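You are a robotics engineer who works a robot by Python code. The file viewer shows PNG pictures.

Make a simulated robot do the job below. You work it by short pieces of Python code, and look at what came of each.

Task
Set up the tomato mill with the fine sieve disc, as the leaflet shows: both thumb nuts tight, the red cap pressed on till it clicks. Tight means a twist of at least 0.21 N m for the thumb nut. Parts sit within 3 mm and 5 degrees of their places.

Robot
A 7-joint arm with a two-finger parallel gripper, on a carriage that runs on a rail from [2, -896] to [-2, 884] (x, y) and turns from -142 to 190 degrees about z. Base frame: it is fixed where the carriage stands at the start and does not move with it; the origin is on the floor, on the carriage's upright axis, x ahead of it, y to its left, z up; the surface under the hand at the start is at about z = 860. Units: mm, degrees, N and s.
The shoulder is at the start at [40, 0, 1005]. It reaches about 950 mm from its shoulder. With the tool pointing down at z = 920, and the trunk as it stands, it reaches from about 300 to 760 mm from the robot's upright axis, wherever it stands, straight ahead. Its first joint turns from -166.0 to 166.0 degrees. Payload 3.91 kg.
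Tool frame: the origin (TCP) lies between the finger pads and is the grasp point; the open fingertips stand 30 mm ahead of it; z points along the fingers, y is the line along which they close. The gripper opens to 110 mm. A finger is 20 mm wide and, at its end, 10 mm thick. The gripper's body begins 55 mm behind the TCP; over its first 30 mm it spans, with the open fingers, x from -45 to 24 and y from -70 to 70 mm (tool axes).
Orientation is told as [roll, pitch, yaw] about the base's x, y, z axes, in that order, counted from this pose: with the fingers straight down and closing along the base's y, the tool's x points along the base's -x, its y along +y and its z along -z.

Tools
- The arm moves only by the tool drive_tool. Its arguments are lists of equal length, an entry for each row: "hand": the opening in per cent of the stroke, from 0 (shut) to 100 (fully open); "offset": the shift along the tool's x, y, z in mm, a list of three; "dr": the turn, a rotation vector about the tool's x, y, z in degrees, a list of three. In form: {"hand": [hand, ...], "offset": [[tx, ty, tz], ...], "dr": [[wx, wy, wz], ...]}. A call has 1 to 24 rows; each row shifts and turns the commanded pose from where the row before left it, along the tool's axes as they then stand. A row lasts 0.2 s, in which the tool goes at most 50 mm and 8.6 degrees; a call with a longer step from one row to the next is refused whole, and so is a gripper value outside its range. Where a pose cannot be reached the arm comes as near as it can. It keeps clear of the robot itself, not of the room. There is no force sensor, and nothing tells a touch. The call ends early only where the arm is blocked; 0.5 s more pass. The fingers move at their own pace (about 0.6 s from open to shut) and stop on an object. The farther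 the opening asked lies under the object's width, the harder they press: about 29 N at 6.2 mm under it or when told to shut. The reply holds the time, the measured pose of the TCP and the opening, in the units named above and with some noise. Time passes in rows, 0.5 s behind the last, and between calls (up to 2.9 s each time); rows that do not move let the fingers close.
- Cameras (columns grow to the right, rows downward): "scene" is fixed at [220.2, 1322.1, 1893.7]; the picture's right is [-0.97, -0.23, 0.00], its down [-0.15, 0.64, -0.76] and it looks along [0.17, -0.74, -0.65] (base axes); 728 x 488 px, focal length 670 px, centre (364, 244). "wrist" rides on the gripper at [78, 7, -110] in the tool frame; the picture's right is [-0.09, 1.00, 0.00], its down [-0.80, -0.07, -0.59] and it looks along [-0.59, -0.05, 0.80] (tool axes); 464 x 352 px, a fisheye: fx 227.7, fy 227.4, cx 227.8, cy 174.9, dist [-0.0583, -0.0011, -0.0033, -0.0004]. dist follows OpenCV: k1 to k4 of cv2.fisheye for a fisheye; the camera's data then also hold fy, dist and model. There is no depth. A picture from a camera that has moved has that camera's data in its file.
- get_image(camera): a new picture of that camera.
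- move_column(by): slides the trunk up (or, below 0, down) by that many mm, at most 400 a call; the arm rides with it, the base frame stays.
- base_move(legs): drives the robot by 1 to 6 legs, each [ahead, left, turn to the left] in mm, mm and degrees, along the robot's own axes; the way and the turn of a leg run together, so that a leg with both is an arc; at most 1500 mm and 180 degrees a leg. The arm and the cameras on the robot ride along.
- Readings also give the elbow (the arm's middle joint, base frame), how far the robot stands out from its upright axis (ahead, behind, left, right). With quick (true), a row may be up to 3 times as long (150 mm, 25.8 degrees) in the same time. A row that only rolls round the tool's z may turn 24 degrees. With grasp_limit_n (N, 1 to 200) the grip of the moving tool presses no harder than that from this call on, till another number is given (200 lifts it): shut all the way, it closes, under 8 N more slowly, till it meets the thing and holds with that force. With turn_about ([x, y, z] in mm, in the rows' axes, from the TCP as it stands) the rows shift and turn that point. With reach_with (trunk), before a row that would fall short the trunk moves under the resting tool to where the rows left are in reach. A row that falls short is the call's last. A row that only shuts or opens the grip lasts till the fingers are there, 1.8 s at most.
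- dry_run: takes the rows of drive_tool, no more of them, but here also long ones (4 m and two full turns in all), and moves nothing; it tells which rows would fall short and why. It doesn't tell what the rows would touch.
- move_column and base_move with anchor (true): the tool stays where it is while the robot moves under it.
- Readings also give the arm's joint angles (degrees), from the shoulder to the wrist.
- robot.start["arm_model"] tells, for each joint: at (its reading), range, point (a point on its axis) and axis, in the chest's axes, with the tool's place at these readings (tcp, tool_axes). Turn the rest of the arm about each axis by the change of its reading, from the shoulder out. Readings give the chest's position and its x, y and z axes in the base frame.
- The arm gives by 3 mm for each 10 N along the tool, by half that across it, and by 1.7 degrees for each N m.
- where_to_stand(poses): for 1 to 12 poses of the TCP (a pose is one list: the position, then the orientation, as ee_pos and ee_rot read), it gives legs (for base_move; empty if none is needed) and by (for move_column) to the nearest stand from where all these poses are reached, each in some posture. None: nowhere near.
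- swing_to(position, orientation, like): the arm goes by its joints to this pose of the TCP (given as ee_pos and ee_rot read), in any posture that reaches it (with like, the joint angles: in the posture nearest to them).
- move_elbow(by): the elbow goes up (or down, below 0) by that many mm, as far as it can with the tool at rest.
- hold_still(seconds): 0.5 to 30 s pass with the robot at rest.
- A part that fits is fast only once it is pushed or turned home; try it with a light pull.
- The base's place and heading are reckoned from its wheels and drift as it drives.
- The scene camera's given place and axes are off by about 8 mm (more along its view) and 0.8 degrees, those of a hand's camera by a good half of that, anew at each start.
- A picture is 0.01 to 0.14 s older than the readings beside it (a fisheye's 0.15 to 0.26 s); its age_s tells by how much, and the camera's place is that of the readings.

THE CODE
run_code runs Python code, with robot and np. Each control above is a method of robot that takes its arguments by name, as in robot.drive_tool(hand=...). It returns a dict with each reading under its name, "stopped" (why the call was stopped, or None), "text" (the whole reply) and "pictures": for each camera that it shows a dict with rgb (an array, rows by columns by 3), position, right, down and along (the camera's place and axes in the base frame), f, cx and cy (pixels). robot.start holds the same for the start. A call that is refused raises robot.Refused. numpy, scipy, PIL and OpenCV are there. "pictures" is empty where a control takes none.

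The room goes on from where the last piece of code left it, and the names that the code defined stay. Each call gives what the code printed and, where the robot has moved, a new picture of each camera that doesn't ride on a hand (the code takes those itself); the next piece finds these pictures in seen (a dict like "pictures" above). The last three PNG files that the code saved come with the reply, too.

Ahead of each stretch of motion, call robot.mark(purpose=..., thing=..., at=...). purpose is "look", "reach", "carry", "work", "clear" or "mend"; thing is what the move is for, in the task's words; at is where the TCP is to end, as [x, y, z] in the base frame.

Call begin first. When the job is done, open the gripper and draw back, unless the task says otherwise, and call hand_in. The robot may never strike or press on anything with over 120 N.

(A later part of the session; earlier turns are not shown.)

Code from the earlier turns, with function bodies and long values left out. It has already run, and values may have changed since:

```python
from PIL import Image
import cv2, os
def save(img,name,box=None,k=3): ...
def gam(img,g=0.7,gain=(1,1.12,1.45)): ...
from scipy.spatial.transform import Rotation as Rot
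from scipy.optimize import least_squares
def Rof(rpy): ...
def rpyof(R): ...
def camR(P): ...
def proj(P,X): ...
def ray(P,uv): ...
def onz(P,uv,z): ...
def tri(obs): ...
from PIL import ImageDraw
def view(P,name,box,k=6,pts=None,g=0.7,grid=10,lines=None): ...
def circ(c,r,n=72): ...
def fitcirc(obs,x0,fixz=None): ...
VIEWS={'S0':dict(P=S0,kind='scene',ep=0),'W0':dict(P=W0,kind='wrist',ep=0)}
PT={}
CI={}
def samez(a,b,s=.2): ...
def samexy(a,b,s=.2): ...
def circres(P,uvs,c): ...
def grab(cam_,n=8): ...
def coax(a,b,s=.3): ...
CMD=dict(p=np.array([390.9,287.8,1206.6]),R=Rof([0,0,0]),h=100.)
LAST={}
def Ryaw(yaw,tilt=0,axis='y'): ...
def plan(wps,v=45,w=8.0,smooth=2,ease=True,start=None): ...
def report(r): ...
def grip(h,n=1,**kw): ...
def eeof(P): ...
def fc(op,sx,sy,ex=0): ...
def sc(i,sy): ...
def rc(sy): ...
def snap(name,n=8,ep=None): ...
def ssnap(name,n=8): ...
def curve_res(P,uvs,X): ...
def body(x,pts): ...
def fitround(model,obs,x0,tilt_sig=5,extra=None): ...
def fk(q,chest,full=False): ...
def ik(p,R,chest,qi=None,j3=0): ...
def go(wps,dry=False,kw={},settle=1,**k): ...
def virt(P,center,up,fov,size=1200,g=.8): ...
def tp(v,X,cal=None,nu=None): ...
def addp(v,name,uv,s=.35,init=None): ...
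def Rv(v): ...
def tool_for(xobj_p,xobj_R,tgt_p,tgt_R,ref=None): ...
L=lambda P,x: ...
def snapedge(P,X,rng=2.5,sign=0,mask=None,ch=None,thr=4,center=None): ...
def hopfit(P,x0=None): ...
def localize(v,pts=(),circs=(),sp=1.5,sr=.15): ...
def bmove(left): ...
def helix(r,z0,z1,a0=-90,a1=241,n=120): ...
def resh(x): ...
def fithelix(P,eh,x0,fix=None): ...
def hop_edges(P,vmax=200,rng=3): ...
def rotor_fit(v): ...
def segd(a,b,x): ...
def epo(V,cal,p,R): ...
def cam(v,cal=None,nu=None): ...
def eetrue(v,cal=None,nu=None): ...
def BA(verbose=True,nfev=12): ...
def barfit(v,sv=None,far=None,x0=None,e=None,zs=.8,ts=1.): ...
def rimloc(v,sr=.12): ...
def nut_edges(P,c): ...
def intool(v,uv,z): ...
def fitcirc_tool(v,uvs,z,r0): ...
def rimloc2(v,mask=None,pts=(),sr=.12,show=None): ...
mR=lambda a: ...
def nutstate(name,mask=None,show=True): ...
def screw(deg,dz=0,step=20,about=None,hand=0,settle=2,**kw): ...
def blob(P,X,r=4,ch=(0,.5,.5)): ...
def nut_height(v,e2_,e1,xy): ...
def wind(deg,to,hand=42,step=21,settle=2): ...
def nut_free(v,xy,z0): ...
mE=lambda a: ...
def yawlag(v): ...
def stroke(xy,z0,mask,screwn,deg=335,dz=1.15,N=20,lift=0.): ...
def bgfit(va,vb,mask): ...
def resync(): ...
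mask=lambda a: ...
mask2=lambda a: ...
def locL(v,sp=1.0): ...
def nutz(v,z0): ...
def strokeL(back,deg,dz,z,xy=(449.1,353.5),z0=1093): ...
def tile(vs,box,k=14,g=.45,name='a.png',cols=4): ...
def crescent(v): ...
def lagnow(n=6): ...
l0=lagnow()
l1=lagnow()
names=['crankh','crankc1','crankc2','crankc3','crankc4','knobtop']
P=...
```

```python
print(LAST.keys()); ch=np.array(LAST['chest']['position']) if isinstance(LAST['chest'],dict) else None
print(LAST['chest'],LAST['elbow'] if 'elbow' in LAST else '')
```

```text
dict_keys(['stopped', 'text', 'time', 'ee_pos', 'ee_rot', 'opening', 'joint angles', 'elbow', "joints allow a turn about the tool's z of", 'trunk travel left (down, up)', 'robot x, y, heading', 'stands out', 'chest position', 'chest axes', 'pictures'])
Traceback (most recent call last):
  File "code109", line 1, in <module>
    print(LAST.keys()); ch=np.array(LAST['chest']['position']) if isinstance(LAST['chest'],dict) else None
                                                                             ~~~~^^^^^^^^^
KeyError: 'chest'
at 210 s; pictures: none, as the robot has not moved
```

```python
ch=np.array(LAST['chest position']); print(ch,LAST['elbow'],LAST['joint angles'])
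print(fk(np.array(LAST['joint angles']),ch,True))
MILL=np.vstack([circ(CI['h2rim'],95.7,60),[[449.7,236,1100.5]],circ([448.9,350.6,1090.6],15,12),circ([449.5,120.9,1090.6],15,12),[[x,y,1073.1] for x in (435,464) for y in np.linspace(105,367,20)]])
def clear(q):
    p,R,pts=fk(q,ch,True); el,wr=pts[3],pts[5]
    def seg(a,b):
        t=np.clip(((MILL-a)@(b-a))/((b-a)@(b-a)),0,1); d=np.linalg.norm(MILL-(a+t[:,None]*(b-a)),axis=1); return round(d.min(),1)
    return 'elbow',el.round(),'wrist',wr.round(),'forearm axis dist',seg(el,wr),'hand axis dist',seg(wr,p)
for p,yaw in [([590,312.6,893],-132),([581.6,182.2,893],-90),([581.6,182.2,893],0),([581.6,182.2,893],160)]:
    for j3 in (0,-25,25):
        q,e=ik(np.array(p),Ryaw(yaw),ch,j3=j3); print(p,yaw,q,e,*clear(q))
```

```text
[   0.7    4.8 1144.1] [222.4, 111.8, 1461.4] [-27.2, 28.2, 18.1, 93.6, -9.8, 59.7, 120.1]
(array([ 447.84,  353.65, 1107.88]), array([[-0.31,  0.95,  0.  ],
       [ 0.95,  0.31,  0.  ],
       [ 0.  ,  0.  , -1.  ]]), array([[  40.7 ,    4.8 ,  984.1 ],
       [  40.7 ,    4.8 , 1144.1 ],
       [  88.63,   29.39, 1244.6 ],
       [ 223.16,  111.82, 1462.05],
       [ 306.74,  195.68, 1436.19],
       [ 447.68,  353.53, 1312.88],
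       [ 447.73,  353.57, 1242.88]]))
[590, 312.6, 893] -132 [-29.3  57.5  -0.   75.6   0.   46.9 161.3] 0.0 elbow [ 338.  172. 1316.] wrist [ 590.  313. 1098.] forearm axis dist 78.2 hand axis dist 64.6
[590, 312.6, 893] -132 [-43.9  60.3 -25.   75.6  28.5  50.3 143.8] 0.0 elbow [ 302.  234. 1303.] wrist [ 590.  312. 1098.] forearm axis dist 77.5 hand axis dist 64.6
[590, 312.6, 893] -132 [-20.4  58.5  15.   75.6 -17.2  48.1 172. ] 0.0 elbow [ 359.  134. 1312.] wrist [ 590.  313. 1098.] forearm axis dist 78.1 hand axis dist 64.5
[581.6, 182.2, 893] -90 [-18.2  50.4   0.   91.4   0.   38.2 108.2] 0.0 elbow [ 342.  104. 1357.] wrist [ 581.  183. 1098.] forearm axis dist 67.5 hand axis dist 46.5
[581.6, 182.2, 893] -90 [-35.4  53.4 -25.   91.4  30.4  42.1  86.3] 0.0 elbow [ 315.  180. 1343.] wrist [ 582.  182. 1098.] forearm axis dist 67.8 hand axis dist 46.7
[581.6, 182.2, 893] -90 [ -0.9  53.4  25.   91.4 -30.4  42.1 130. ] 0.0 elbow [ 366.   26. 1343.] wrist [ 582.  182. 1098.] forearm axis dist 68.0 hand axis dist 47.0
[581.6, 182.2, 893] 0 [-18.2  50.4   0.   91.4   0.   38.2  18.2] 0.0 elbow [ 342.  104. 1357.] wrist [ 581.  183. 1098.] forearm axis dist 67.5 hand axis dist 46.5
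[581.6, 182.2, 893] 0 [-35.4  53.4 -25.   91.4  30.4  42.1  -3.7] 0.0 elbow [ 315.  180. 1343.] wrist [ 582.  182. 1098.] forearm axis dist 67.8 hand axis dist 46.7
[581.6, 182.2, 893] 0 [ -0.9  53.4  25.   91.4 -30.4  42.1  40. ] 0.0 elbow [ 366.   26. 1343.] wrist [ 582.  182. 1098.] forearm axis dist 68.0 hand axis dist 47.0
[581.6, 182.2, 893] 160 [ -18.2   50.4    0.    91.4    0.    38.2 -141.8] 0.0 elbow [ 342.  104. 1357.] wrist [ 581.  183. 1098.] forearm axis dist 67.5 hand axis dist 46.5
[581.6, 182.2, 893] 160 [ -35.4   53.4  -25.    91.4   30.4   42.1 -163.7] 0.0 elbow [ 315.  180. 1343.] wrist [ 582.  182. 1098.] forearm axis dist 67.8 hand axis dist 46.7
[581.6, 182.2, 893] 160 [  -0.9   53.4   25.    91.4  -30.4   42.1 -120. ] 0.0 elbow [ 366.   26. 1343.] wrist [ 582.  182. 1098.] forearm axis dist 68.0 hand axis dist 47.0
at 210 s; pictures: none, as the robot has not moved
```

```python
robot.mark(purpose='reach',thing='crank',at=[590,313,893])
Rc=Ryaw(-132); ux=Rc[:,0]; G=np.array([590.1,312.6,0.])
go([(CMD['p']+[0,0,38],Ryaw(-76),42),([570,342,1145],Ryaw(-120),42),(G+ux*24+[0,2,1070],Rc,42),(G+ux*24+[0,2,965],Rc,42),(G+ux*9+[0,2,925],Rc,42)],v=38,w=8,settle=3)
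P=snap('W75',10); S=ssnap('S75')
U=proj(P,np.array([PT[n] for n in names]))
view(P,'a.png',(0,0,464,352),2,g=.6,grid=50,pts=U)
view(P,'b.png',(175,70,275,215),7,g=.6,pts=U)
```

```text
t 213.2 pos [595.7 320.  921.7] err [-0.42 -1.29 -3.3 ] roterr [-0.5   0.04  0.5 ] open 46.6 J [-29.5, 56.4, 0.9, 72.7, -1.4, 51.1, 162.1] stopped None
W75 ee [596.77 322.11 922.73] [   0.18   -0.33 -131.41] err [ 0.64  0.83 -2.27]
at 213 s; pictures: scene, a.png, b.png
```

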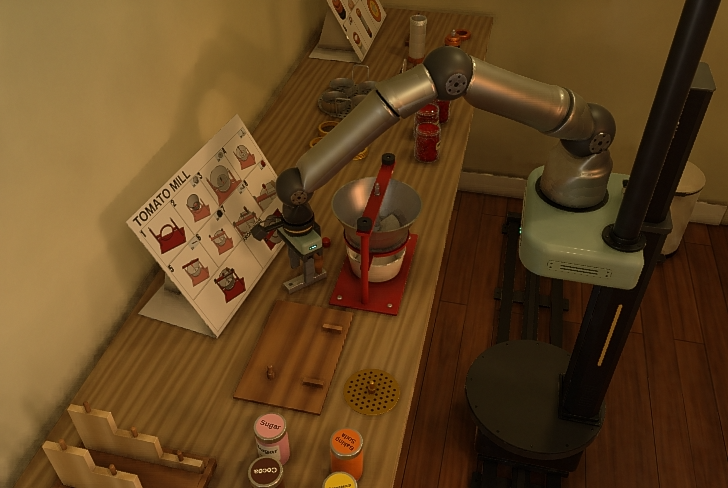

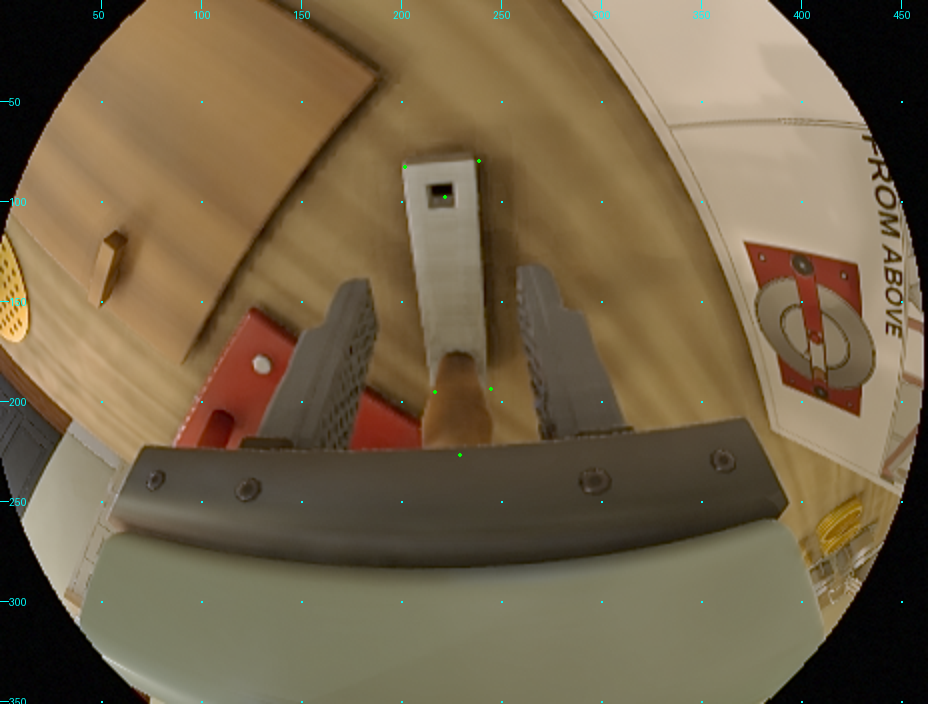

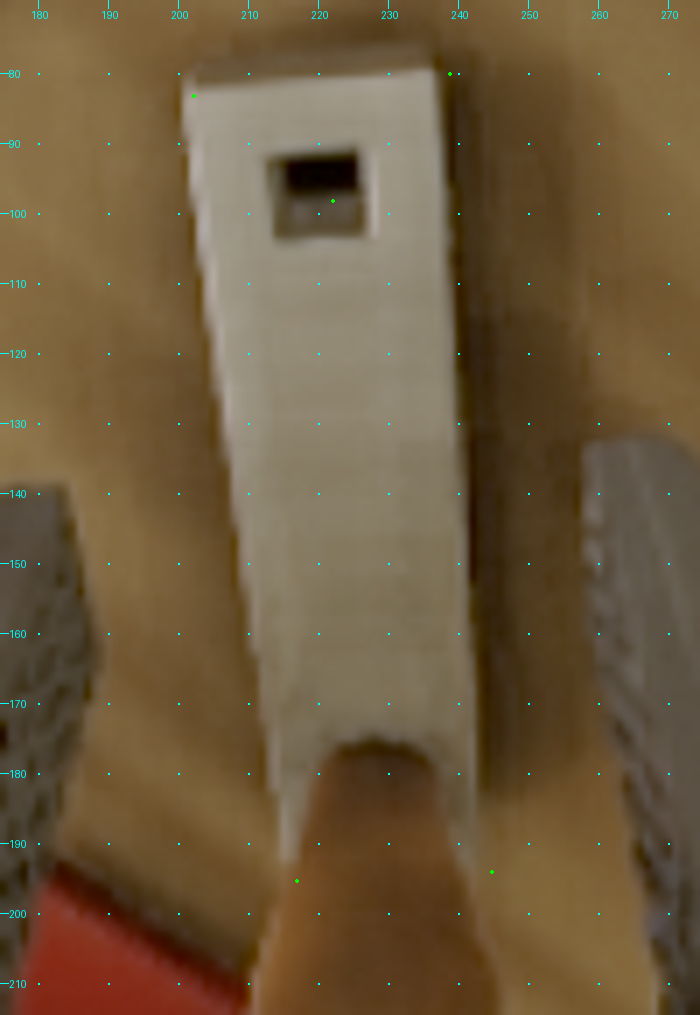

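```python
def seg(a,b,n): return np.linspace(a,b,n)
def crank_edges(v,x,xmin=-55,hole=True):
    # x: hole (tool xyz), yaw about tool z, pitch ; returns edge pixels for left,right,end and 4 hole sides
    P=cam(v); p,R=eetrue(v); Rk=Rv([0,x[4],x[3]])
    W=lambda L:p+(np.array(x[:3])+np.array(L)@Rk.T)@R.T
    c=proj(P,W([[0,0,0]]))[0]; cm=proj(P,W([[-20,0,0]]))[0]; E={}
    E['l']=snapedge(P,W(seg([9,-12,0],[xmin,-12,0],24)),rng=2.5,sign=-1,thr=3,center=cm,ch=(0,.2,.8))
    E['r']=snapedge(P,W(seg([9,12,0],[xmin,12,0],24)),rng=2.5,sign=-1,thr=3,center=cm,ch=(0,.2,.8))
    E['e']=snapedge(P,W(seg([12,-9,0],[12,9,0],8)),rng=2.5,sign=-1,thr=3,center=cm,ch=(0,.2,.8))
    if hole:
        h=4.5
        for k,(a,b) in dict(h1=([h,-3,0],[h,3,0]),h2=([-h,-3,0],[-h,3,0]),h3=([-3,-h,0],[3,-h,0]),h4=([-3,h,0],[3,h,0])).items():
            E[k]=snapedge(P,W(seg(a,b,4)),rng=1.5,sign=1,thr=2,center=c)
    return E
def crank_fit(v,x,E,z=None,w=None,pitch=0.):
    P=cam(v); p,R=eetrue(v); o=R.T@(P['position']-p)
    def loc(uv,y):
        Rk=Rv([0,pitch,y[3]]); d=(ray(P,uv)@R)@Rk; oo=Rk.T@(o-y[:3]); return oo+d*(-oo[2]/d[:,2:3])
    def res(y):
        r=[loc(E['l'],y)[:,1]+y[4]/2,loc(E['r'],y)[:,1]-y[4]/2,loc(E['e'],y)[:,0]-y[5]]
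        for k,(ax,s) in dict(h1=(0,1),h2=(0,-1),h3=(1,-1),h4=(1,1)).items():
            if k in E and len(E[k]): r.append((loc(E[k],y)[:,ax]-s*y[6]/2)*(1 if ax==0 else .3))
        r.append([(y[2]-z)*10] if z is not None else [(y[4]-w)*10]); r.append([(y[5]-12)*.1,(y[6]-9)*.1])
        return np.concatenate(r)/.2
    r=least_squares(res,np.r_[x[:4],24,12,9],loss='soft_l1'); print(v,'hole',r.x[:3],'yaw',round(r.x[3],2),'w,end,s',r.x[4:],'rms',round(np.sqrt(np.mean(r.fun**2))*.2,2)); return r.x
b2=blob(cam('W75'),'screw2',7); print(b2,proj(cam('W75'),PT['screw2']))
P=localize('W75',pts=[('screw2',b2,.7),('crankh',(219.8,97.3),.4)])
p,R=eetrue('W75'); x=np.r_[R.T@(PT['crankh']-p),0,0]; print(x)
E=crank_edges('W75',x); y=crank_fit('W75',x,E,z=x[2]); y2=crank_fit('W75',x,E,w=24)
view(P,'b.png',(175,70,275,215),7,g=.6,pts=np.vstack([e for e in E.values() if len(e)]))
```

```text
[129.77 181.7 ] [[132.34 181.75]]
W75 nu [ 0.36 -1.72 -0.98 -0.02 -0.02  0.02] +- [0.43 0.36 1.18] rms 0.5 ee [596.22 320.3  921.69] ee-cmd [ 0.1  -0.99 -3.31]
[30.44  0.87 46.15  0.    0.  ]
W75 hole [30.33  0.97 46.15] yaw 0.54 w,end,s [23.81 11.75  8.84] rms 0.14
W75 hole [30.    0.89 47.27] yaw 0.54 w,end,s [24.   11.84  8.91] rms 0.14
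at 213 s; pictures: b.png
```

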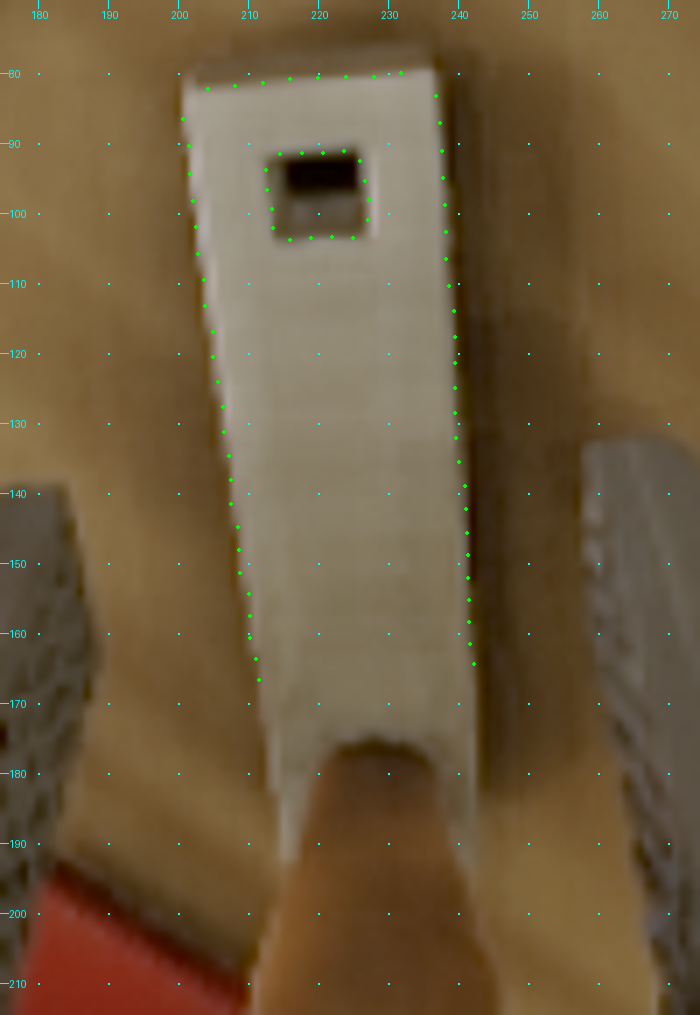

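```python
Rc2=CMD['R']@Rv([0,0,.5])
go([(CMD['p']+CMD['R']@[-8.8,0.6,28.3],Rc2,42)],v=14,settle=1)
grip(0,1,grasp_limit_n=200)
P=snap('W76',10)
x=np.array([39,0,17.8,0,0.]); E=crank_edges('W76',x,xmin=-25); y=crank_fit('W76',x,E,w=24); y=crank_fit('W76',x,E,z=eetrue('W76')[0][2]-875.4)
view(P,'b.png',(175,70,275,215),7,g=.6,pts=np.vstack([e for e in E.values() if len(e)]))
for v,f in [('W59','a.png')]:
    Q=cam(v); u=proj(Q,[449.7,236,1087])[0].astype(int)
    sq=lambda z,a=0:np.array([449.7,236,z])+np.array([[1,1,0],[1,-1,0],[-1,-1,0],[-1,1,0],[1,1,0]])*4.1@Rv([0,0,a]).T
    view(Q,f,(u[0]-22,u[1]-22,u[0]+22,u[1]+22),18,g=.7,pts=np.vstack([proj(Q,sq(1090)),proj(Q,sq(1074.7))]))
```

```text
t 214.5 pos [590.9 313.4 892.8] err [ 0.22 -0.95 -3.9 ] roterr [-0.42 -0.02  0.4 ] open 46.6 J [-29.4, 58.0, 0.5, 74.8, -1.0, 47.4, 162.0] stopped None
t 215.5 pos [590.9 313.1 892.7] err [ 0.22 -1.25 -4.  ] roterr [-0.5   0.19  0.5 ] open 23.0 J [-29.3, 58.0, 0.5, 74.8, -1.0, 47.4, 161.9] stopped None
W76 ee [591.73 312.87 892.69] [   0.27   -0.31 -131.95] err [ 1.05 -1.48 -4.01]
W76 hole [39.73  0.15 17.73] yaw 0.28 w,end,s [24.   11.86  9.16] rms 0.11
W76 hole [39.87  0.2  17.22] yaw 0.28 w,end,s [23.89 11.81  9.12] rms 0.11
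at 216 s; pictures: scene, b.png, a.png
```

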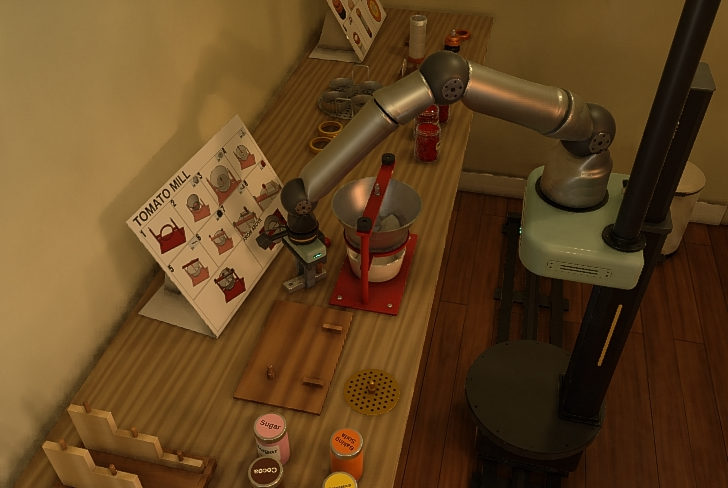

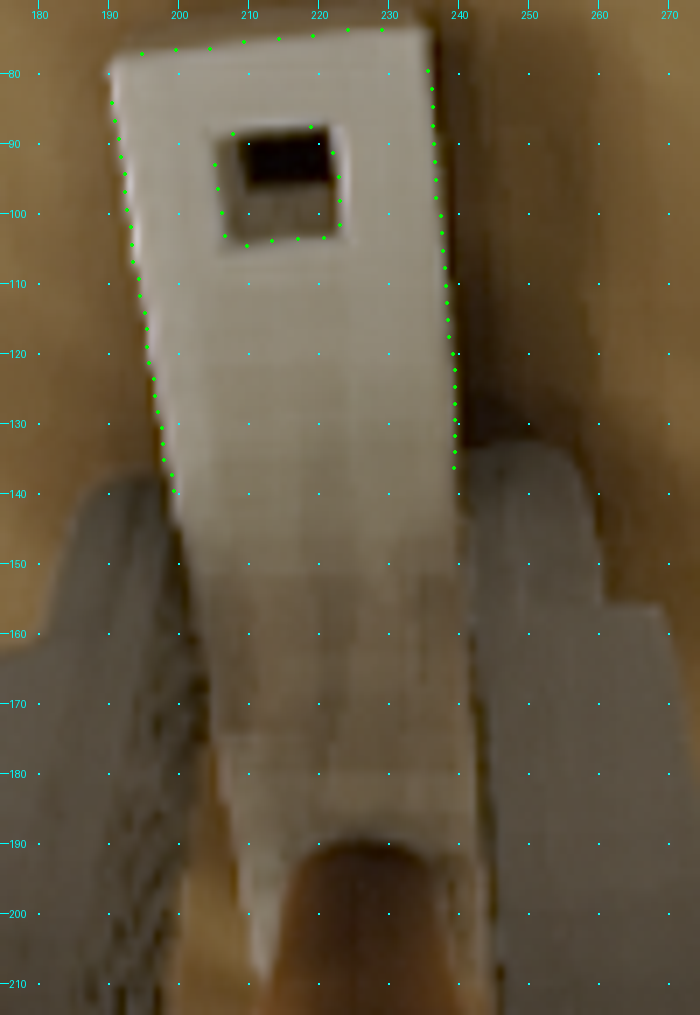

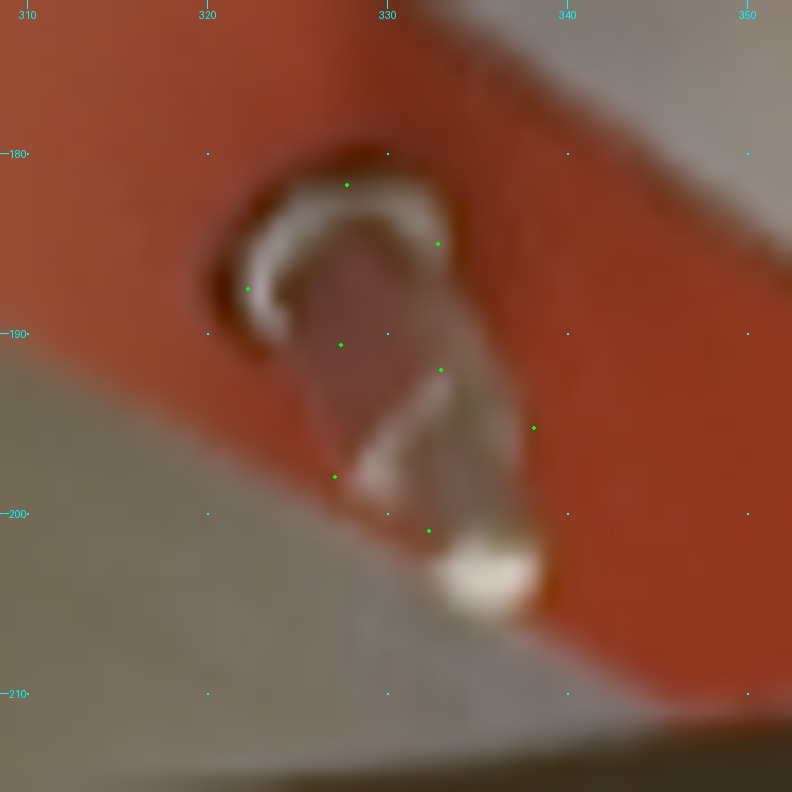

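```python
print([k for k in VIEWS if k[0]=='S'])
for k in VIEWS:
    if k[0]=='W' and k[1:].isdigit() and 22<=int(k[1:])<=56: print(k,eetrue(k)[0].round(),rpyof(eetrue(k)[1]).round(),proj(cam(k),[449.7,236,1087])[0].round(),proj(cam(k),[449.7,205,970])[0].round())
```

```text
['S0', 'S1', 'S2', 'S2b', 'S3', 'S4', 'S7', 'S8', 'S9', 'S10', 'S12', 'S16', 'S17', 'S20', 'S21', 'S25', 'S28', 'S29', 'S30', 'S31', 'S32', 'S33', 'S34', 'S35', 'S37', 'S41', 'S42', 'S44', 'S56', 'S57', 'S59', 'S75']
W22 [ 449.  237. 1089.] [ -0.  -0. -10.] [220. 174.] [196. 113.]
W23 [ 448.  236. 1075.] [ -0.  -0. -10.] [221. 191.] [195. 119.]
W24 [ 448.  236. 1065.] [ -0.  -0. -10.] [221. 206.] [193. 123.]
W25 [ 450.  237. 1149.] [ -0.  -0. -10.] [222. 128.] [202.  96.]
W26 [492. 482. 962.] [-0.  0. 90.] [213. 294.] [245. -92.]
W27 [495. 482. 901.] [-0. -0. 90.] [  44. 1118.] [243.   7.]
W28 [ 451.  201. 1133.] [-0. -0. 90.] [229. 176.] [227.  97.]
W29 [ 450.  200. 1112.] [-0. -0. 90.] [228. 194.] [227. 102.]
W30 [ 450.  202. 1099.] [-0. -0. 90.] [227. 205.] [226. 104.]
W31 [ 450.  201. 1093.] [-1. -1. 90.] [227. 211.] [227. 106.]
W32 [ 450.  202. 1098.] [-0.  3. 90.] [227. 208.] [226. 111.]
W33 [ 450.  203. 1093.] [-0.  3. 90.] [227. 213.] [227. 112.]
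W34 [ 449.  203. 1087.] [-0.  3. 90.] [226. 219.] [226. 114.]
W35 [590.  92. 947.] [  -0.   -0. -180.] [ 93. 377.] [130. 300.]
W36 [591.  94. 893.] [   0.   -0. -179.] [ 96. 407.] [124. 342.]
W37 [ 452.  119. 1137.] [   0.   -0. -179.] [ 93. 151.] [158. 102.]
W38 [ 451.  121. 1122.] [   0.   -0. -179.] [ 87. 160.] [156. 105.]
W39 [ 451.  121. 1116.] [  -0.   -0. -179.] [ 83. 164.] [155. 107.]
W40 [ 451.  121. 1113.] [   0.   -0. -179.] [ 81. 166.] [153. 108.]
W41 [ 448.  120. 1112.] [-0.  0. 60.] [292. 242.] [264. 154.]
W42 [ 450.  122. 1111.] [   0.    0. -140.] [77. 71.] [162.  62.]
W43 [ 450.  122. 1110.] [   0.   -0. -139.] [76. 71.] [161.  61.]
W44 [ 450.  122. 1112.] [   0.   -0. -170.] [ 73. 145.] [152.  96.]
W45 [ 450.  120. 1110.] [  -0.   -0. -145.] [71. 83.] [157.  66.]
W46 [ 450.  121. 1111.] [  -0.   -0. -145.] [73. 83.] [158.  66.]
W47 [ 452.  121. 1108.] [   0.   -0. -145.] [70. 88.] [156.  69.]
W48 [ 449.  121. 1109.] [   0.   -0. -144.] [71. 83.] [157.  66.]
W49 [ 451.  121. 1107.] [   0.   -0. -145.] [70. 86.] [157.  67.]
W50 [ 450.  122. 1107.] [   0.   -0. -145.] [70. 86.] [158.  67.]
W51 [ 449.  121. 1109.] [  -0.   -0. -144.] [72. 81.] [158.  65.]
W52 [ 450.  122. 1109.] [   0.   -0. -152.] [ 69. 104.] [155.  76.]
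W53 [ 450.  121. 1110.] [   0.    0. -153.] [ 69. 104.] [154.  76.]
W54 [ 450.  121. 1107.] [   0.    0. -144.] [70. 83.] [157.  67.]
W55 [ 448.  121. 1109.] [   0.    0. -144.] [71. 82.] [158.  66.]
W56 [311. 329. 939.] [ -0.  -0. -35.] [240. 410.] [218. 324.]
at 216 s; pictures: none, as the robot has not moved
```

```python
def ortho(v,c,z,half=60,k=7,g=.7):
    P=cam(v); n=2*half*k; xs=c[0]+(np.arange(n)/k-half); ys=c[1]-(np.arange(n)/k-half)
    X,Y=np.meshgrid(xs,ys); U=proj(P,np.c_[X.ravel(),Y.ravel(),np.full(X.size,z)])
    im=cv2.remap(gam(P['rgb'],g).astype(np.uint8),U[:,0].reshape(n,n).astype(np.float32),U[:,1].reshape(n,n).astype(np.float32),cv2.INTER_CUBIC)
    im=Image.fromarray(im); d=ImageDraw.Draw(im); d.line([n/2,0,n/2,n],fill=(0,255,255)); d.line([0,n/2,n,n/2],fill=(0,255,255)); d.text((3,3),v,fill=(0,255,0)); return im
import cv2
ims=[ortho(v,(449.7,235.6),975,60,4) for v in ('W25','W37','W55','W59')]
o=Image.new('RGB',(960,960))
for i,im in enumerate(ims): o.paste(im,((i%2)*480,(i//2)*480))
o.save('a.png')
ims=[ortho(v,(449.7,236),1090,12,20) for v in ('W25','W37','W55','W59')]
o=Image.new('RGB',(960,960))
for i,im in enumerate(ims): o.paste(im,((i%2)*480,(i//2)*480))
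o.save('b.png')
ims=[]
for v in ('S25','S56','S75'):
    im=Image.fromarray(gam(cam(v)['rgb'],.7).astype(np.uint8)).crop((360,195,410,245)).resize((400,400),Image.BICUBIC); ims.append(im)
o=Image.new('RGB',(1200,400))
for i,im in enumerate(ims): o.paste(im,(i*400,0))
o.save('c.png')
```

```text
at 216 s; pictures: a.png, b.png, c.png
```

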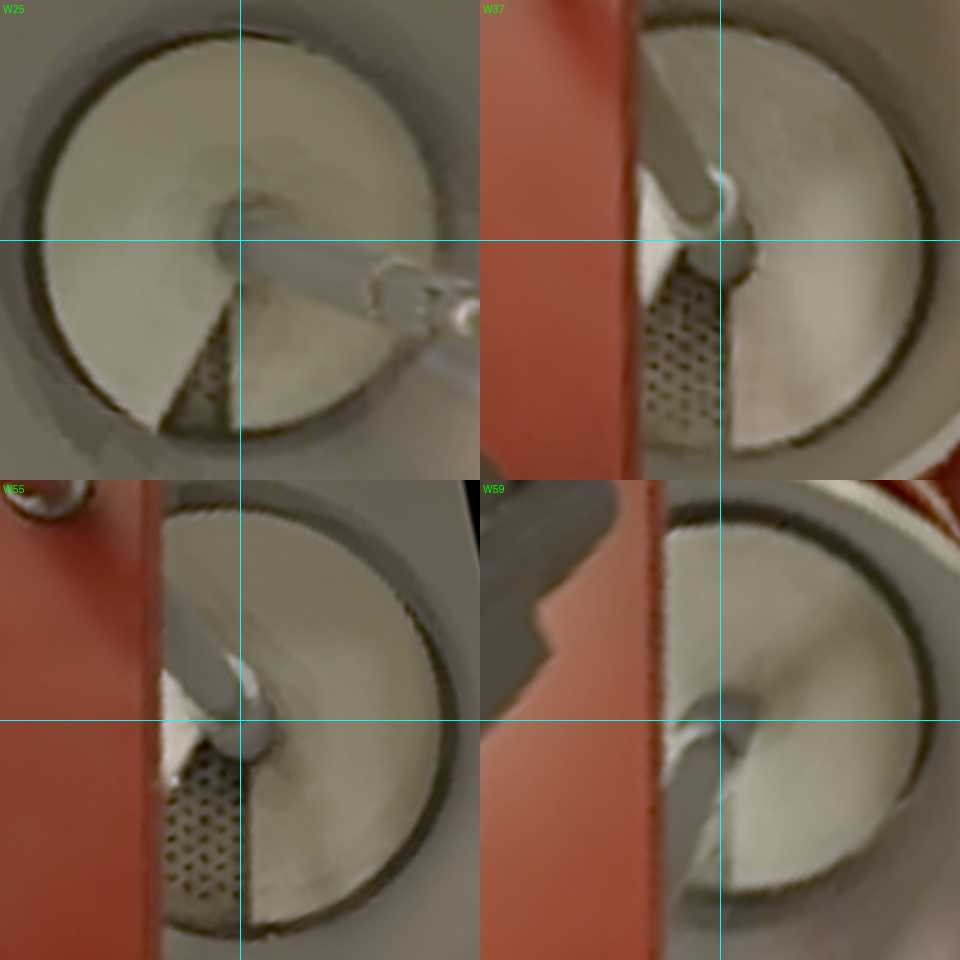

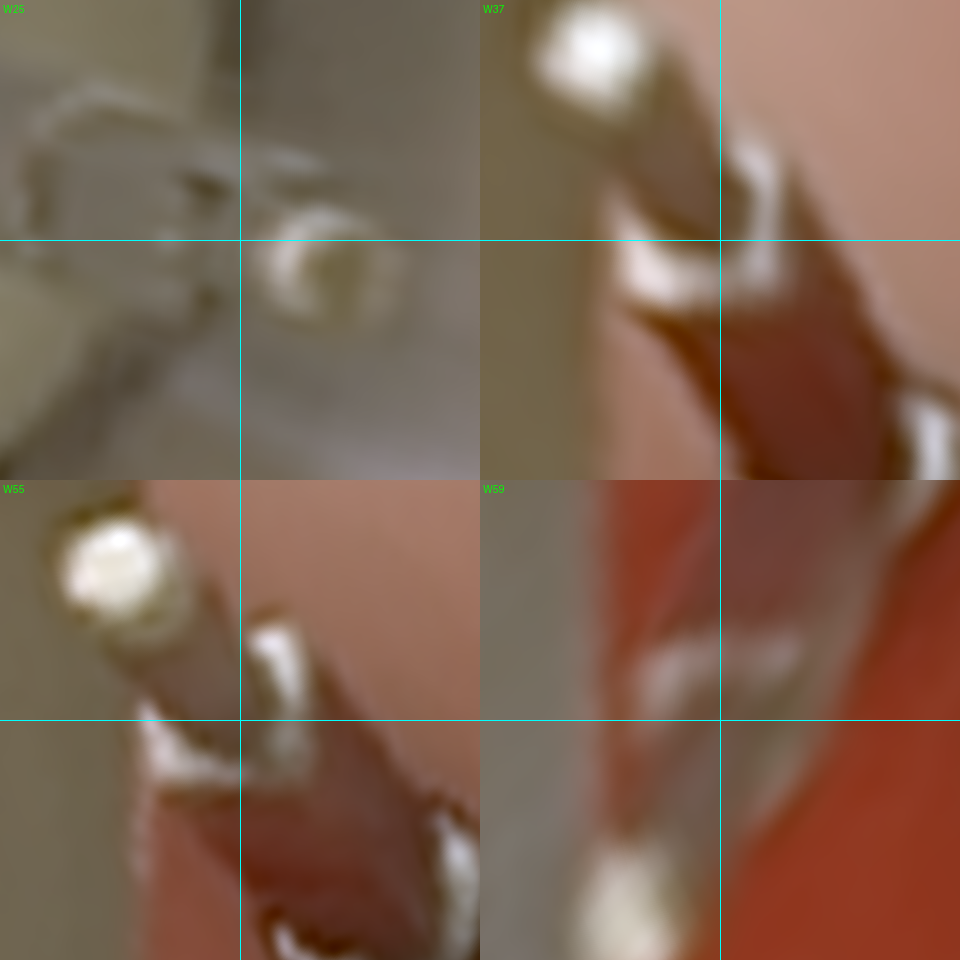

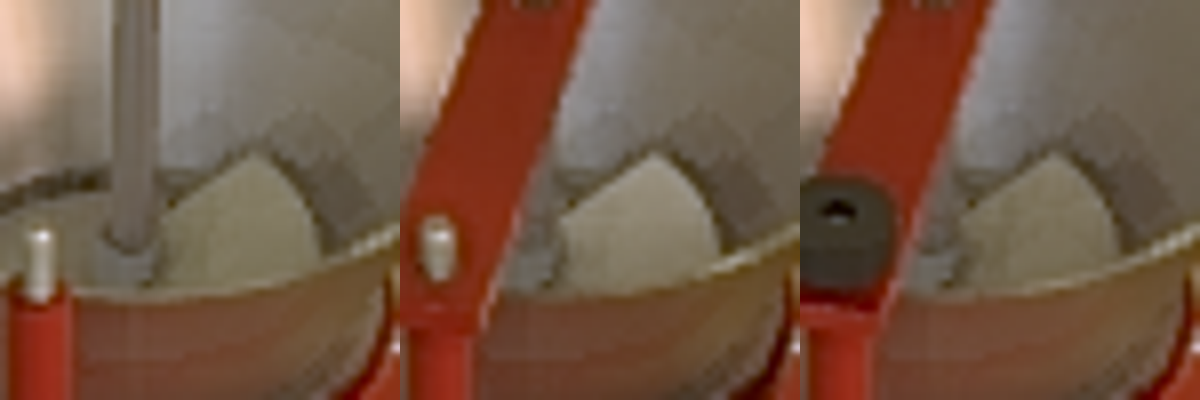

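```python
robot.mark(purpose='carry',thing='crank',at=[449,196,1108])
ct=np.array([39.8,0.17,17.6]); Rp=Ryaw(-90.2); shaft=np.array([449.5,235.9])
go([(G+ux*5+[0,2,920],Rc2,0),(G+ux*24+[0,2,965],Rc2,0),(G+ux*24+[0,2,1085],Rc2,0),([570,295,1160],Ryaw(-120),0),([449.0,198,1149],Rp,0)],v=36,w=7,settle=3)
P=snap('W77',10); S=ssnap('S77')
view(P,'a.png',(0,0,464,352),2,g=.6,grid=50)
x=np.r_[ct,0.3,0]; E=crank_edges('W77',x,xmin=-25); y=crank_fit('W77',x,E,w=24); y=crank_fit('W77',x,E,z=17.6)
view(P,'b.png',(165,40,265,160),8,g=.6,pts=np.vstack([e for e in E.values() if len(e)]))
```

```text
t 219.0 pos [ 450.6  195.9 1144.1] err [ 1.6 -2.1 -4.9] roterr [-0.2 -0.1  0.6] open 23.0 J [-18.9, 13.6, 7.5, 107.8, -2.4, 58.6, 116.7] stopped None
W77 ee [ 451.75  196.02 1143.84] [  0.18  -0.12 -89.62] err [ 2.75 -1.98 -5.16]
W77 hole [39.82  0.32 17.83] yaw -0.26 w,end,s [24.   11.91  9.06] rms 0.33
W77 hole [39.88  0.33 17.6 ] yaw -0.29 w,end,s [23.93 11.89  9.04] rms 0.32
at 219 s; pictures: scene, a.png, b.png
```

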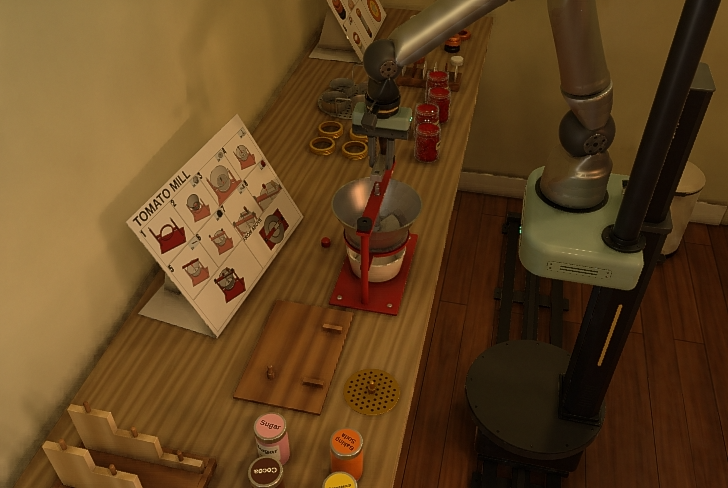

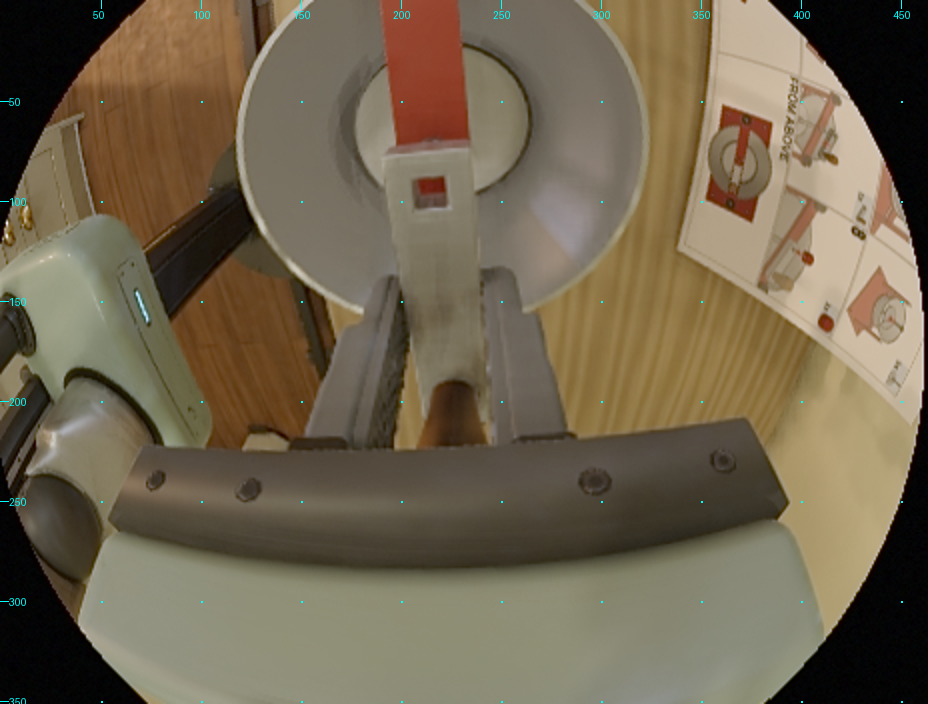

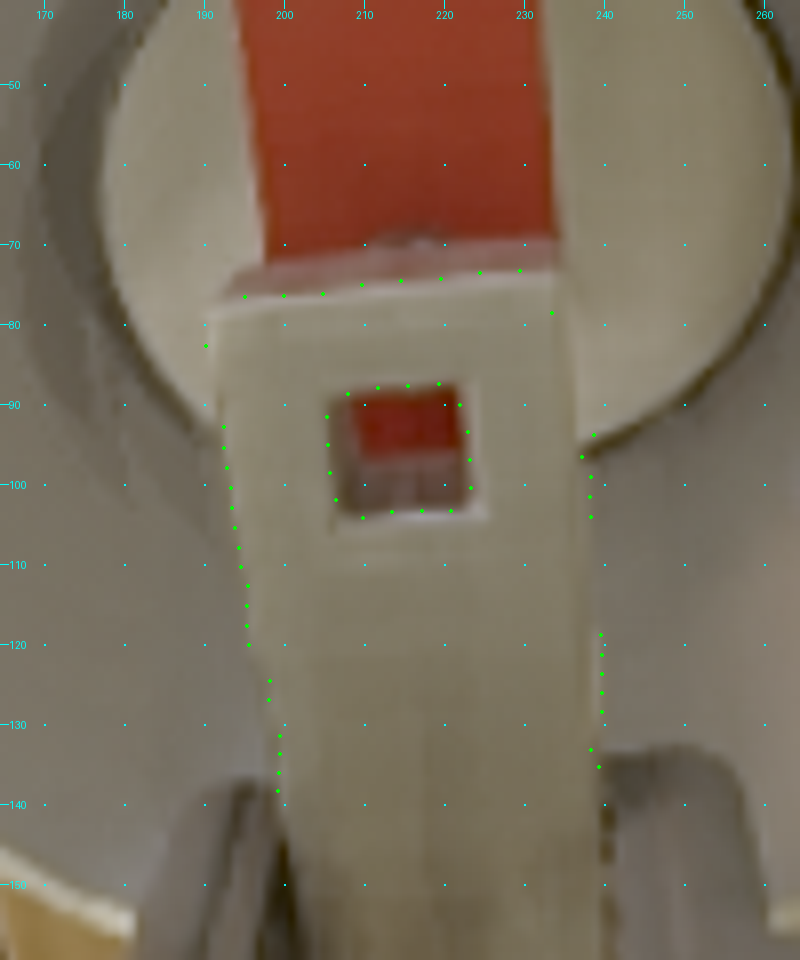

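```python
maskc=lambda a:not(178<a[0]<262 and a[1]>120) and not (185<a[0]<235 and a[1]<30)
P,e=rimloc2('W77',mask=maskc)
ct=np.array([39.8,0.2,17.6])
print('hole top',tp('W77',ct),'bottom',tp('W77',ct+[0,0,15.7]), rpyof(eetrue('W77')[1]))
bar=[proj(P,seg([449.2+s*14,250,1073.1],[449.2+s*14,310,1073.1],10)) for s in(-1,1)]
view(P,'a.png',(110,0,340,170),4,g=.6,pts=e)
view(P,'b.png',(180,20,250,110),11,g=.6,pts=np.vstack([proj(P,circ([449.5,235.9,1074.7],6,24)),proj(P,circ([449.5,235.9,1073.1],6.7,24))]+bar))
```

```text
W77 nu [-0.51  0.4   1.22  0.   -0.02  0.  ] +- [0.31 0.31 0.15] rms 0.32 ee [ 450.51  196.13 1144.99] ee-cmd [ 1.51 -1.87 -4.01]
W77 nu [-0.51  0.4   1.22  0.   -0.02  0.  ] +- [0.31 0.31 0.15] rms 0.32 ee [ 450.51  196.13 1144.99] ee-cmd [ 1.51 -1.87 -4.01]
hole top [[ 450.45  235.89 1127.31]] bottom [[ 450.51  235.86 1111.61]] [  0.2   -0.12 -89.54]
at 219 s; pictures: a.png, b.png
```

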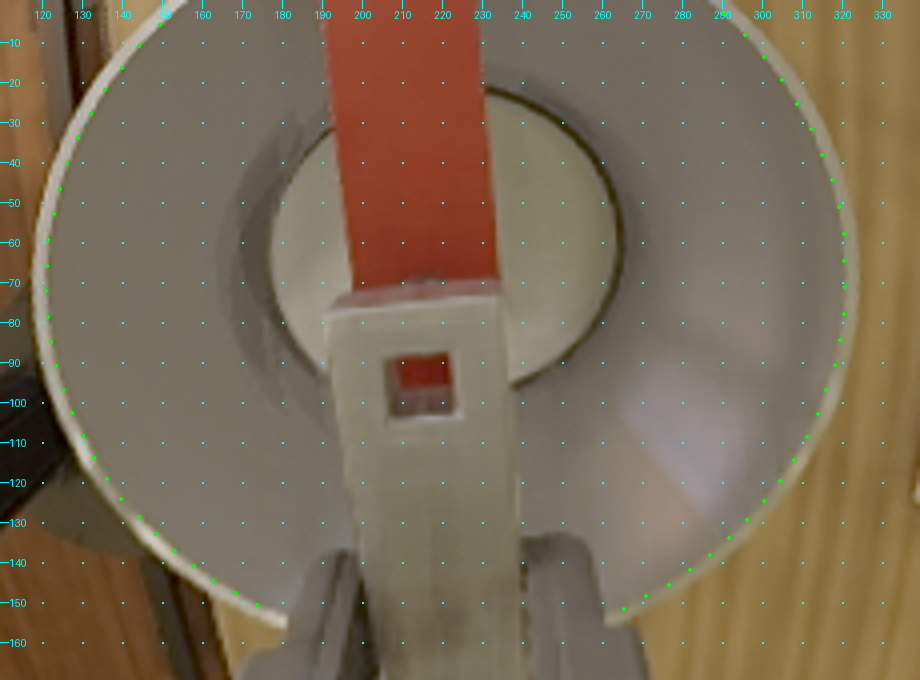

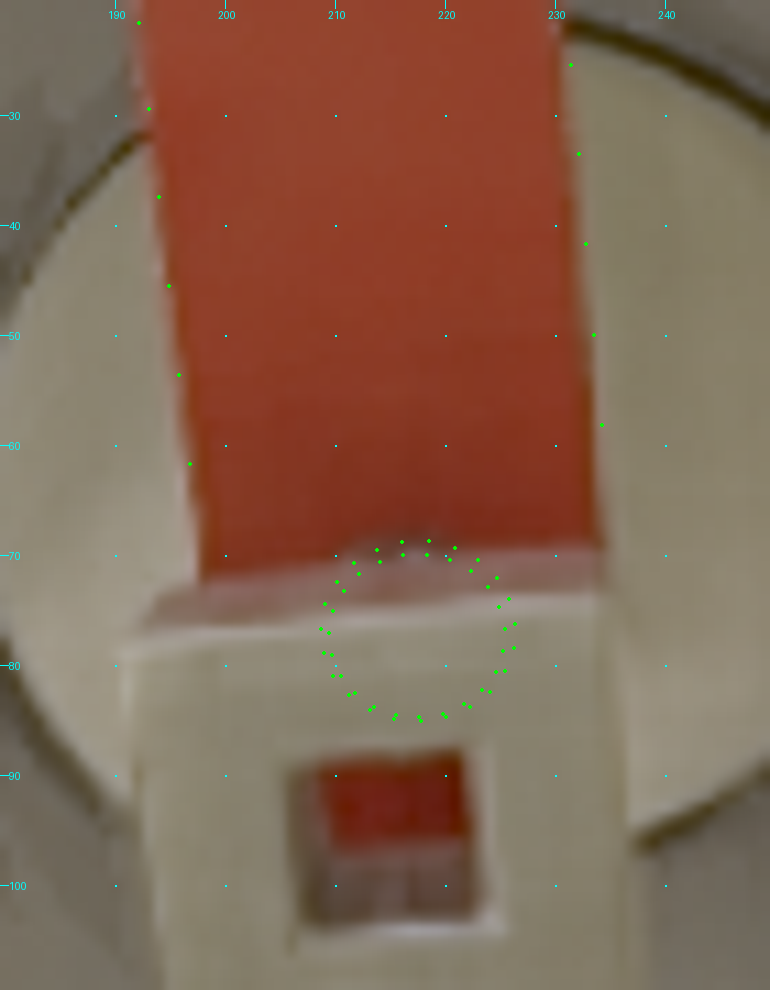

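```python
c0=CMD['p'].copy(); Rp2=Ryaw(-90.5)
go([(c0+[-1.3,0.1,-7],Rp2,0),(c0+[-1.3,0.1,-18],Rp2,0)],v=4,smooth=0,settle=3)
P=snap('W78',10)
P,e=rimloc2('W78',mask=maskc)
print('hole top',tp('W78',ct),'bottom',tp('W78',ct+[0,0,15.7]), rpyof(eetrue('W78')[1]))
view(P,'b.png',(185,60,245,120),14,g=.7,pts=np.vstack([proj(P,circ([449.5,235.9,1100.5],2,16))]))
```

```text
t 220.9 pos [ 448.7  196.  1125.5] err [ 1.  -2.1 -5.5] roterr [-0.2 -0.2  0.4] open 23.0 J [-19.2, 14.6, 7.3, 109.6, -2.5, 55.9, 117.5] stopped None
W78 ee [ 448.99  196.96 1124.64] [  0.07  -0.18 -90.1 ] err [ 1.29 -1.14 -6.36]
W78 nu [ 0.2  -0.03  2.46 -0.   -0.05 -0.  ] +- [0.31 0.29 0.13] rms 0.37 ee [ 448.45  196.64 1127.03] ee-cmd [ 0.75 -1.46 -3.97]
W78 nu [ 0.2  -0.03  2.46 -0.   -0.05 -0.  ] +- [0.31 0.29 0.13] rms 0.37 ee [ 448.45  196.64 1127.03] ee-cmd [ 0.75 -1.46 -3.97]
hole top [[ 448.7   236.38 1109.3 ]] bottom [[ 448.74  236.33 1093.6 ]] [  0.12  -0.18 -90.03]
at 221 s; pictures: scene, b.png
```

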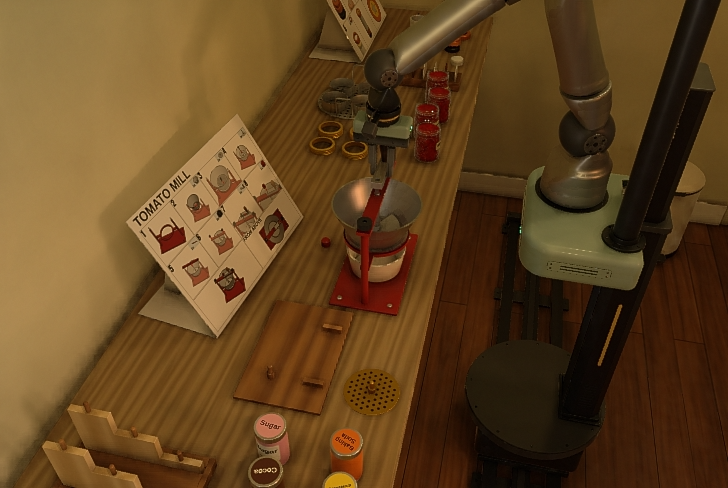

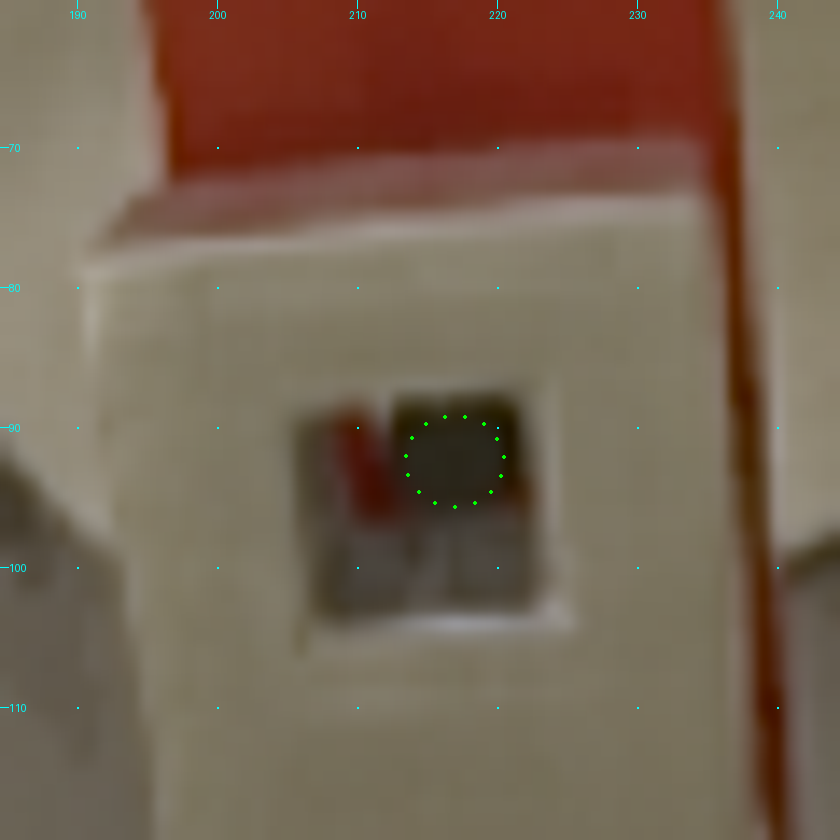

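```python
c0=CMD['p'].copy()
go([(c0+[0.7,-0.3,-1.5],Rp2,0),(c0+[0.7,-0.3,-7],Rp2,0)],v=2,smooth=0,settle=3)
P=snap('W79',10)
P,e=rimloc2('W79',mask=maskc)
print('hole top',tp('W79',ct),'bottom',tp('W79',ct+[0,0,15.7]), rpyof(eetrue('W79')[1]))
x=np.r_[ct,0.3,0]; E=crank_edges('W79',x,xmin=-25); y=crank_fit('W79',x,E,z=17.6)
view(P,'b.png',(185,60,245,120),14,g=.7,pts=np.vstack([proj(P,circ([449.5,235.9,1100.5],2,16))]))
```

```text
t 222.6 pos [ 448.6  197.4 1120.2] err [ 0.2 -0.4 -3.8] roterr [-0.2 -0.2  0.4] open 23.0 J [-19.3, 15.1, 7.3, 110.0, -2.6, 54.9, 117.6] stopped None
W79 ee [ 450.19  197.13 1121.33] [  0.13  -0.25 -90.11] err [ 1.79 -0.67 -2.67]
W79 nu [-0.75  0.16 -0.79 -0.   -0.03  0.  ] +- [0.28 0.28 0.13] rms 0.42 ee [ 448.7   197.   1120.47] ee-cmd [ 0.3  -0.8  -3.53]
W79 nu [-0.75  0.16 -0.79 -0.   -0.03  0.  ] +- [0.28 0.28 0.13] rms 0.42 ee [ 448.7   197.   1120.47] ee-cmd [ 0.3  -0.8  -3.53]
hole top [[ 448.97  236.72 1102.69]] bottom [[ 449.01  236.65 1086.99]] [  0.16  -0.25 -90.03]
W79 hole [39.92  0.25 17.6 ] yaw -0.19 w,end,s [23.8  11.82  9.02] rms 0.19
at 223 s; pictures: scene, b.png
```

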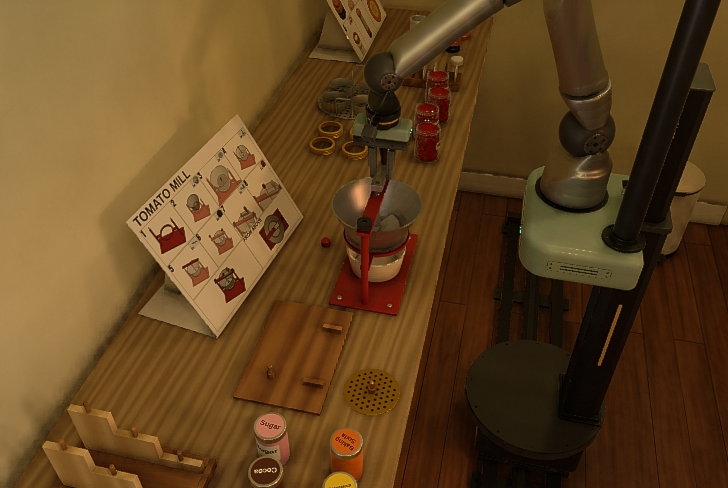

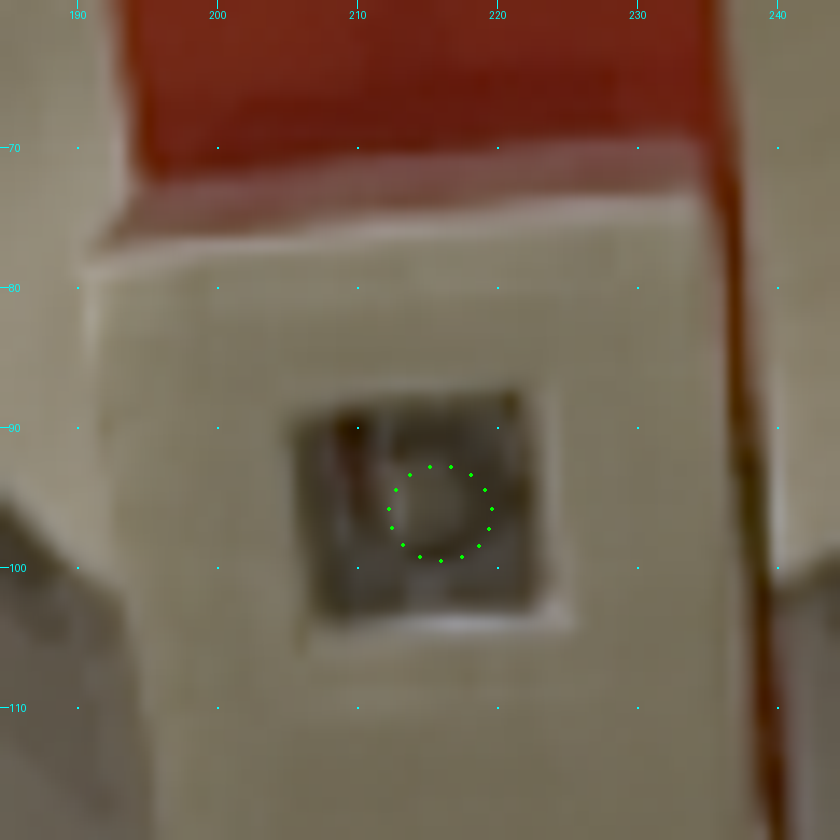

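```python
c0=CMD['p'].copy()
go([(c0+[0.2,-0.5,-13.2],Rp2,0)],v=3,smooth=0,settle=3)
P=snap('W80',10)
P,e=rimloc2('W80',mask=maskc)
print('hole top',tp('W80',ct),'bottom',tp('W80',ct+[0,0,15.7]), rpyof(eetrue('W80')[1]))
x=np.r_[ct,0.3,0]; E=crank_edges('W80',x,xmin=-25); y=crank_fit('W80',x,E,z=17.6)
view(P,'b.png',(185,60,245,120),14,g=.7,pts=np.vstack([proj(P,circ([449.5,235.9,1100.5],2,16))]))
S=ssnap('S80'); view(S,'a.png',(350,130,420,230),9,g=.7)
```

```text
t 224.5 pos [ 449.4  195.3 1107.6] err [ 0.8 -2.  -3.2] roterr [-0.2 -0.1  0.4] open 23.0 J [-19.3, 16.1, 7.1, 110.9, -2.8, 53.1, 117.6] stopped None
W80 ee [ 448.41  196.15 1107.85] [  0.02  -0.19 -90.09] err [-0.19 -1.15 -2.95]
W80 nu [ 1.5   0.    0.01  0.01 -0.05 -0.  ] +- [0.28 0.26 0.12] rms 0.3 ee [ 449.18  195.86 1107.8 ] ee-cmd [ 0.58 -1.44 -3.  ]
W80 nu [ 1.5   0.    0.01  0.01 -0.05 -0.  ] +- [0.28 0.26 0.12] rms 0.3 ee [ 449.18  195.86 1107.8 ] ee-cmd [ 0.58 -1.44 -3.  ]
hole top [[ 449.41  235.6  1090.07]] bottom [[ 449.43  235.55 1074.37]] [  0.07  -0.18 -90.01]
W80 hole [39.83  0.23 17.6 ] yaw -0.11 w,end,s [23.81 11.92  9.96] rms 0.25
at 225 s; pictures: scene, b.png, a.png
```

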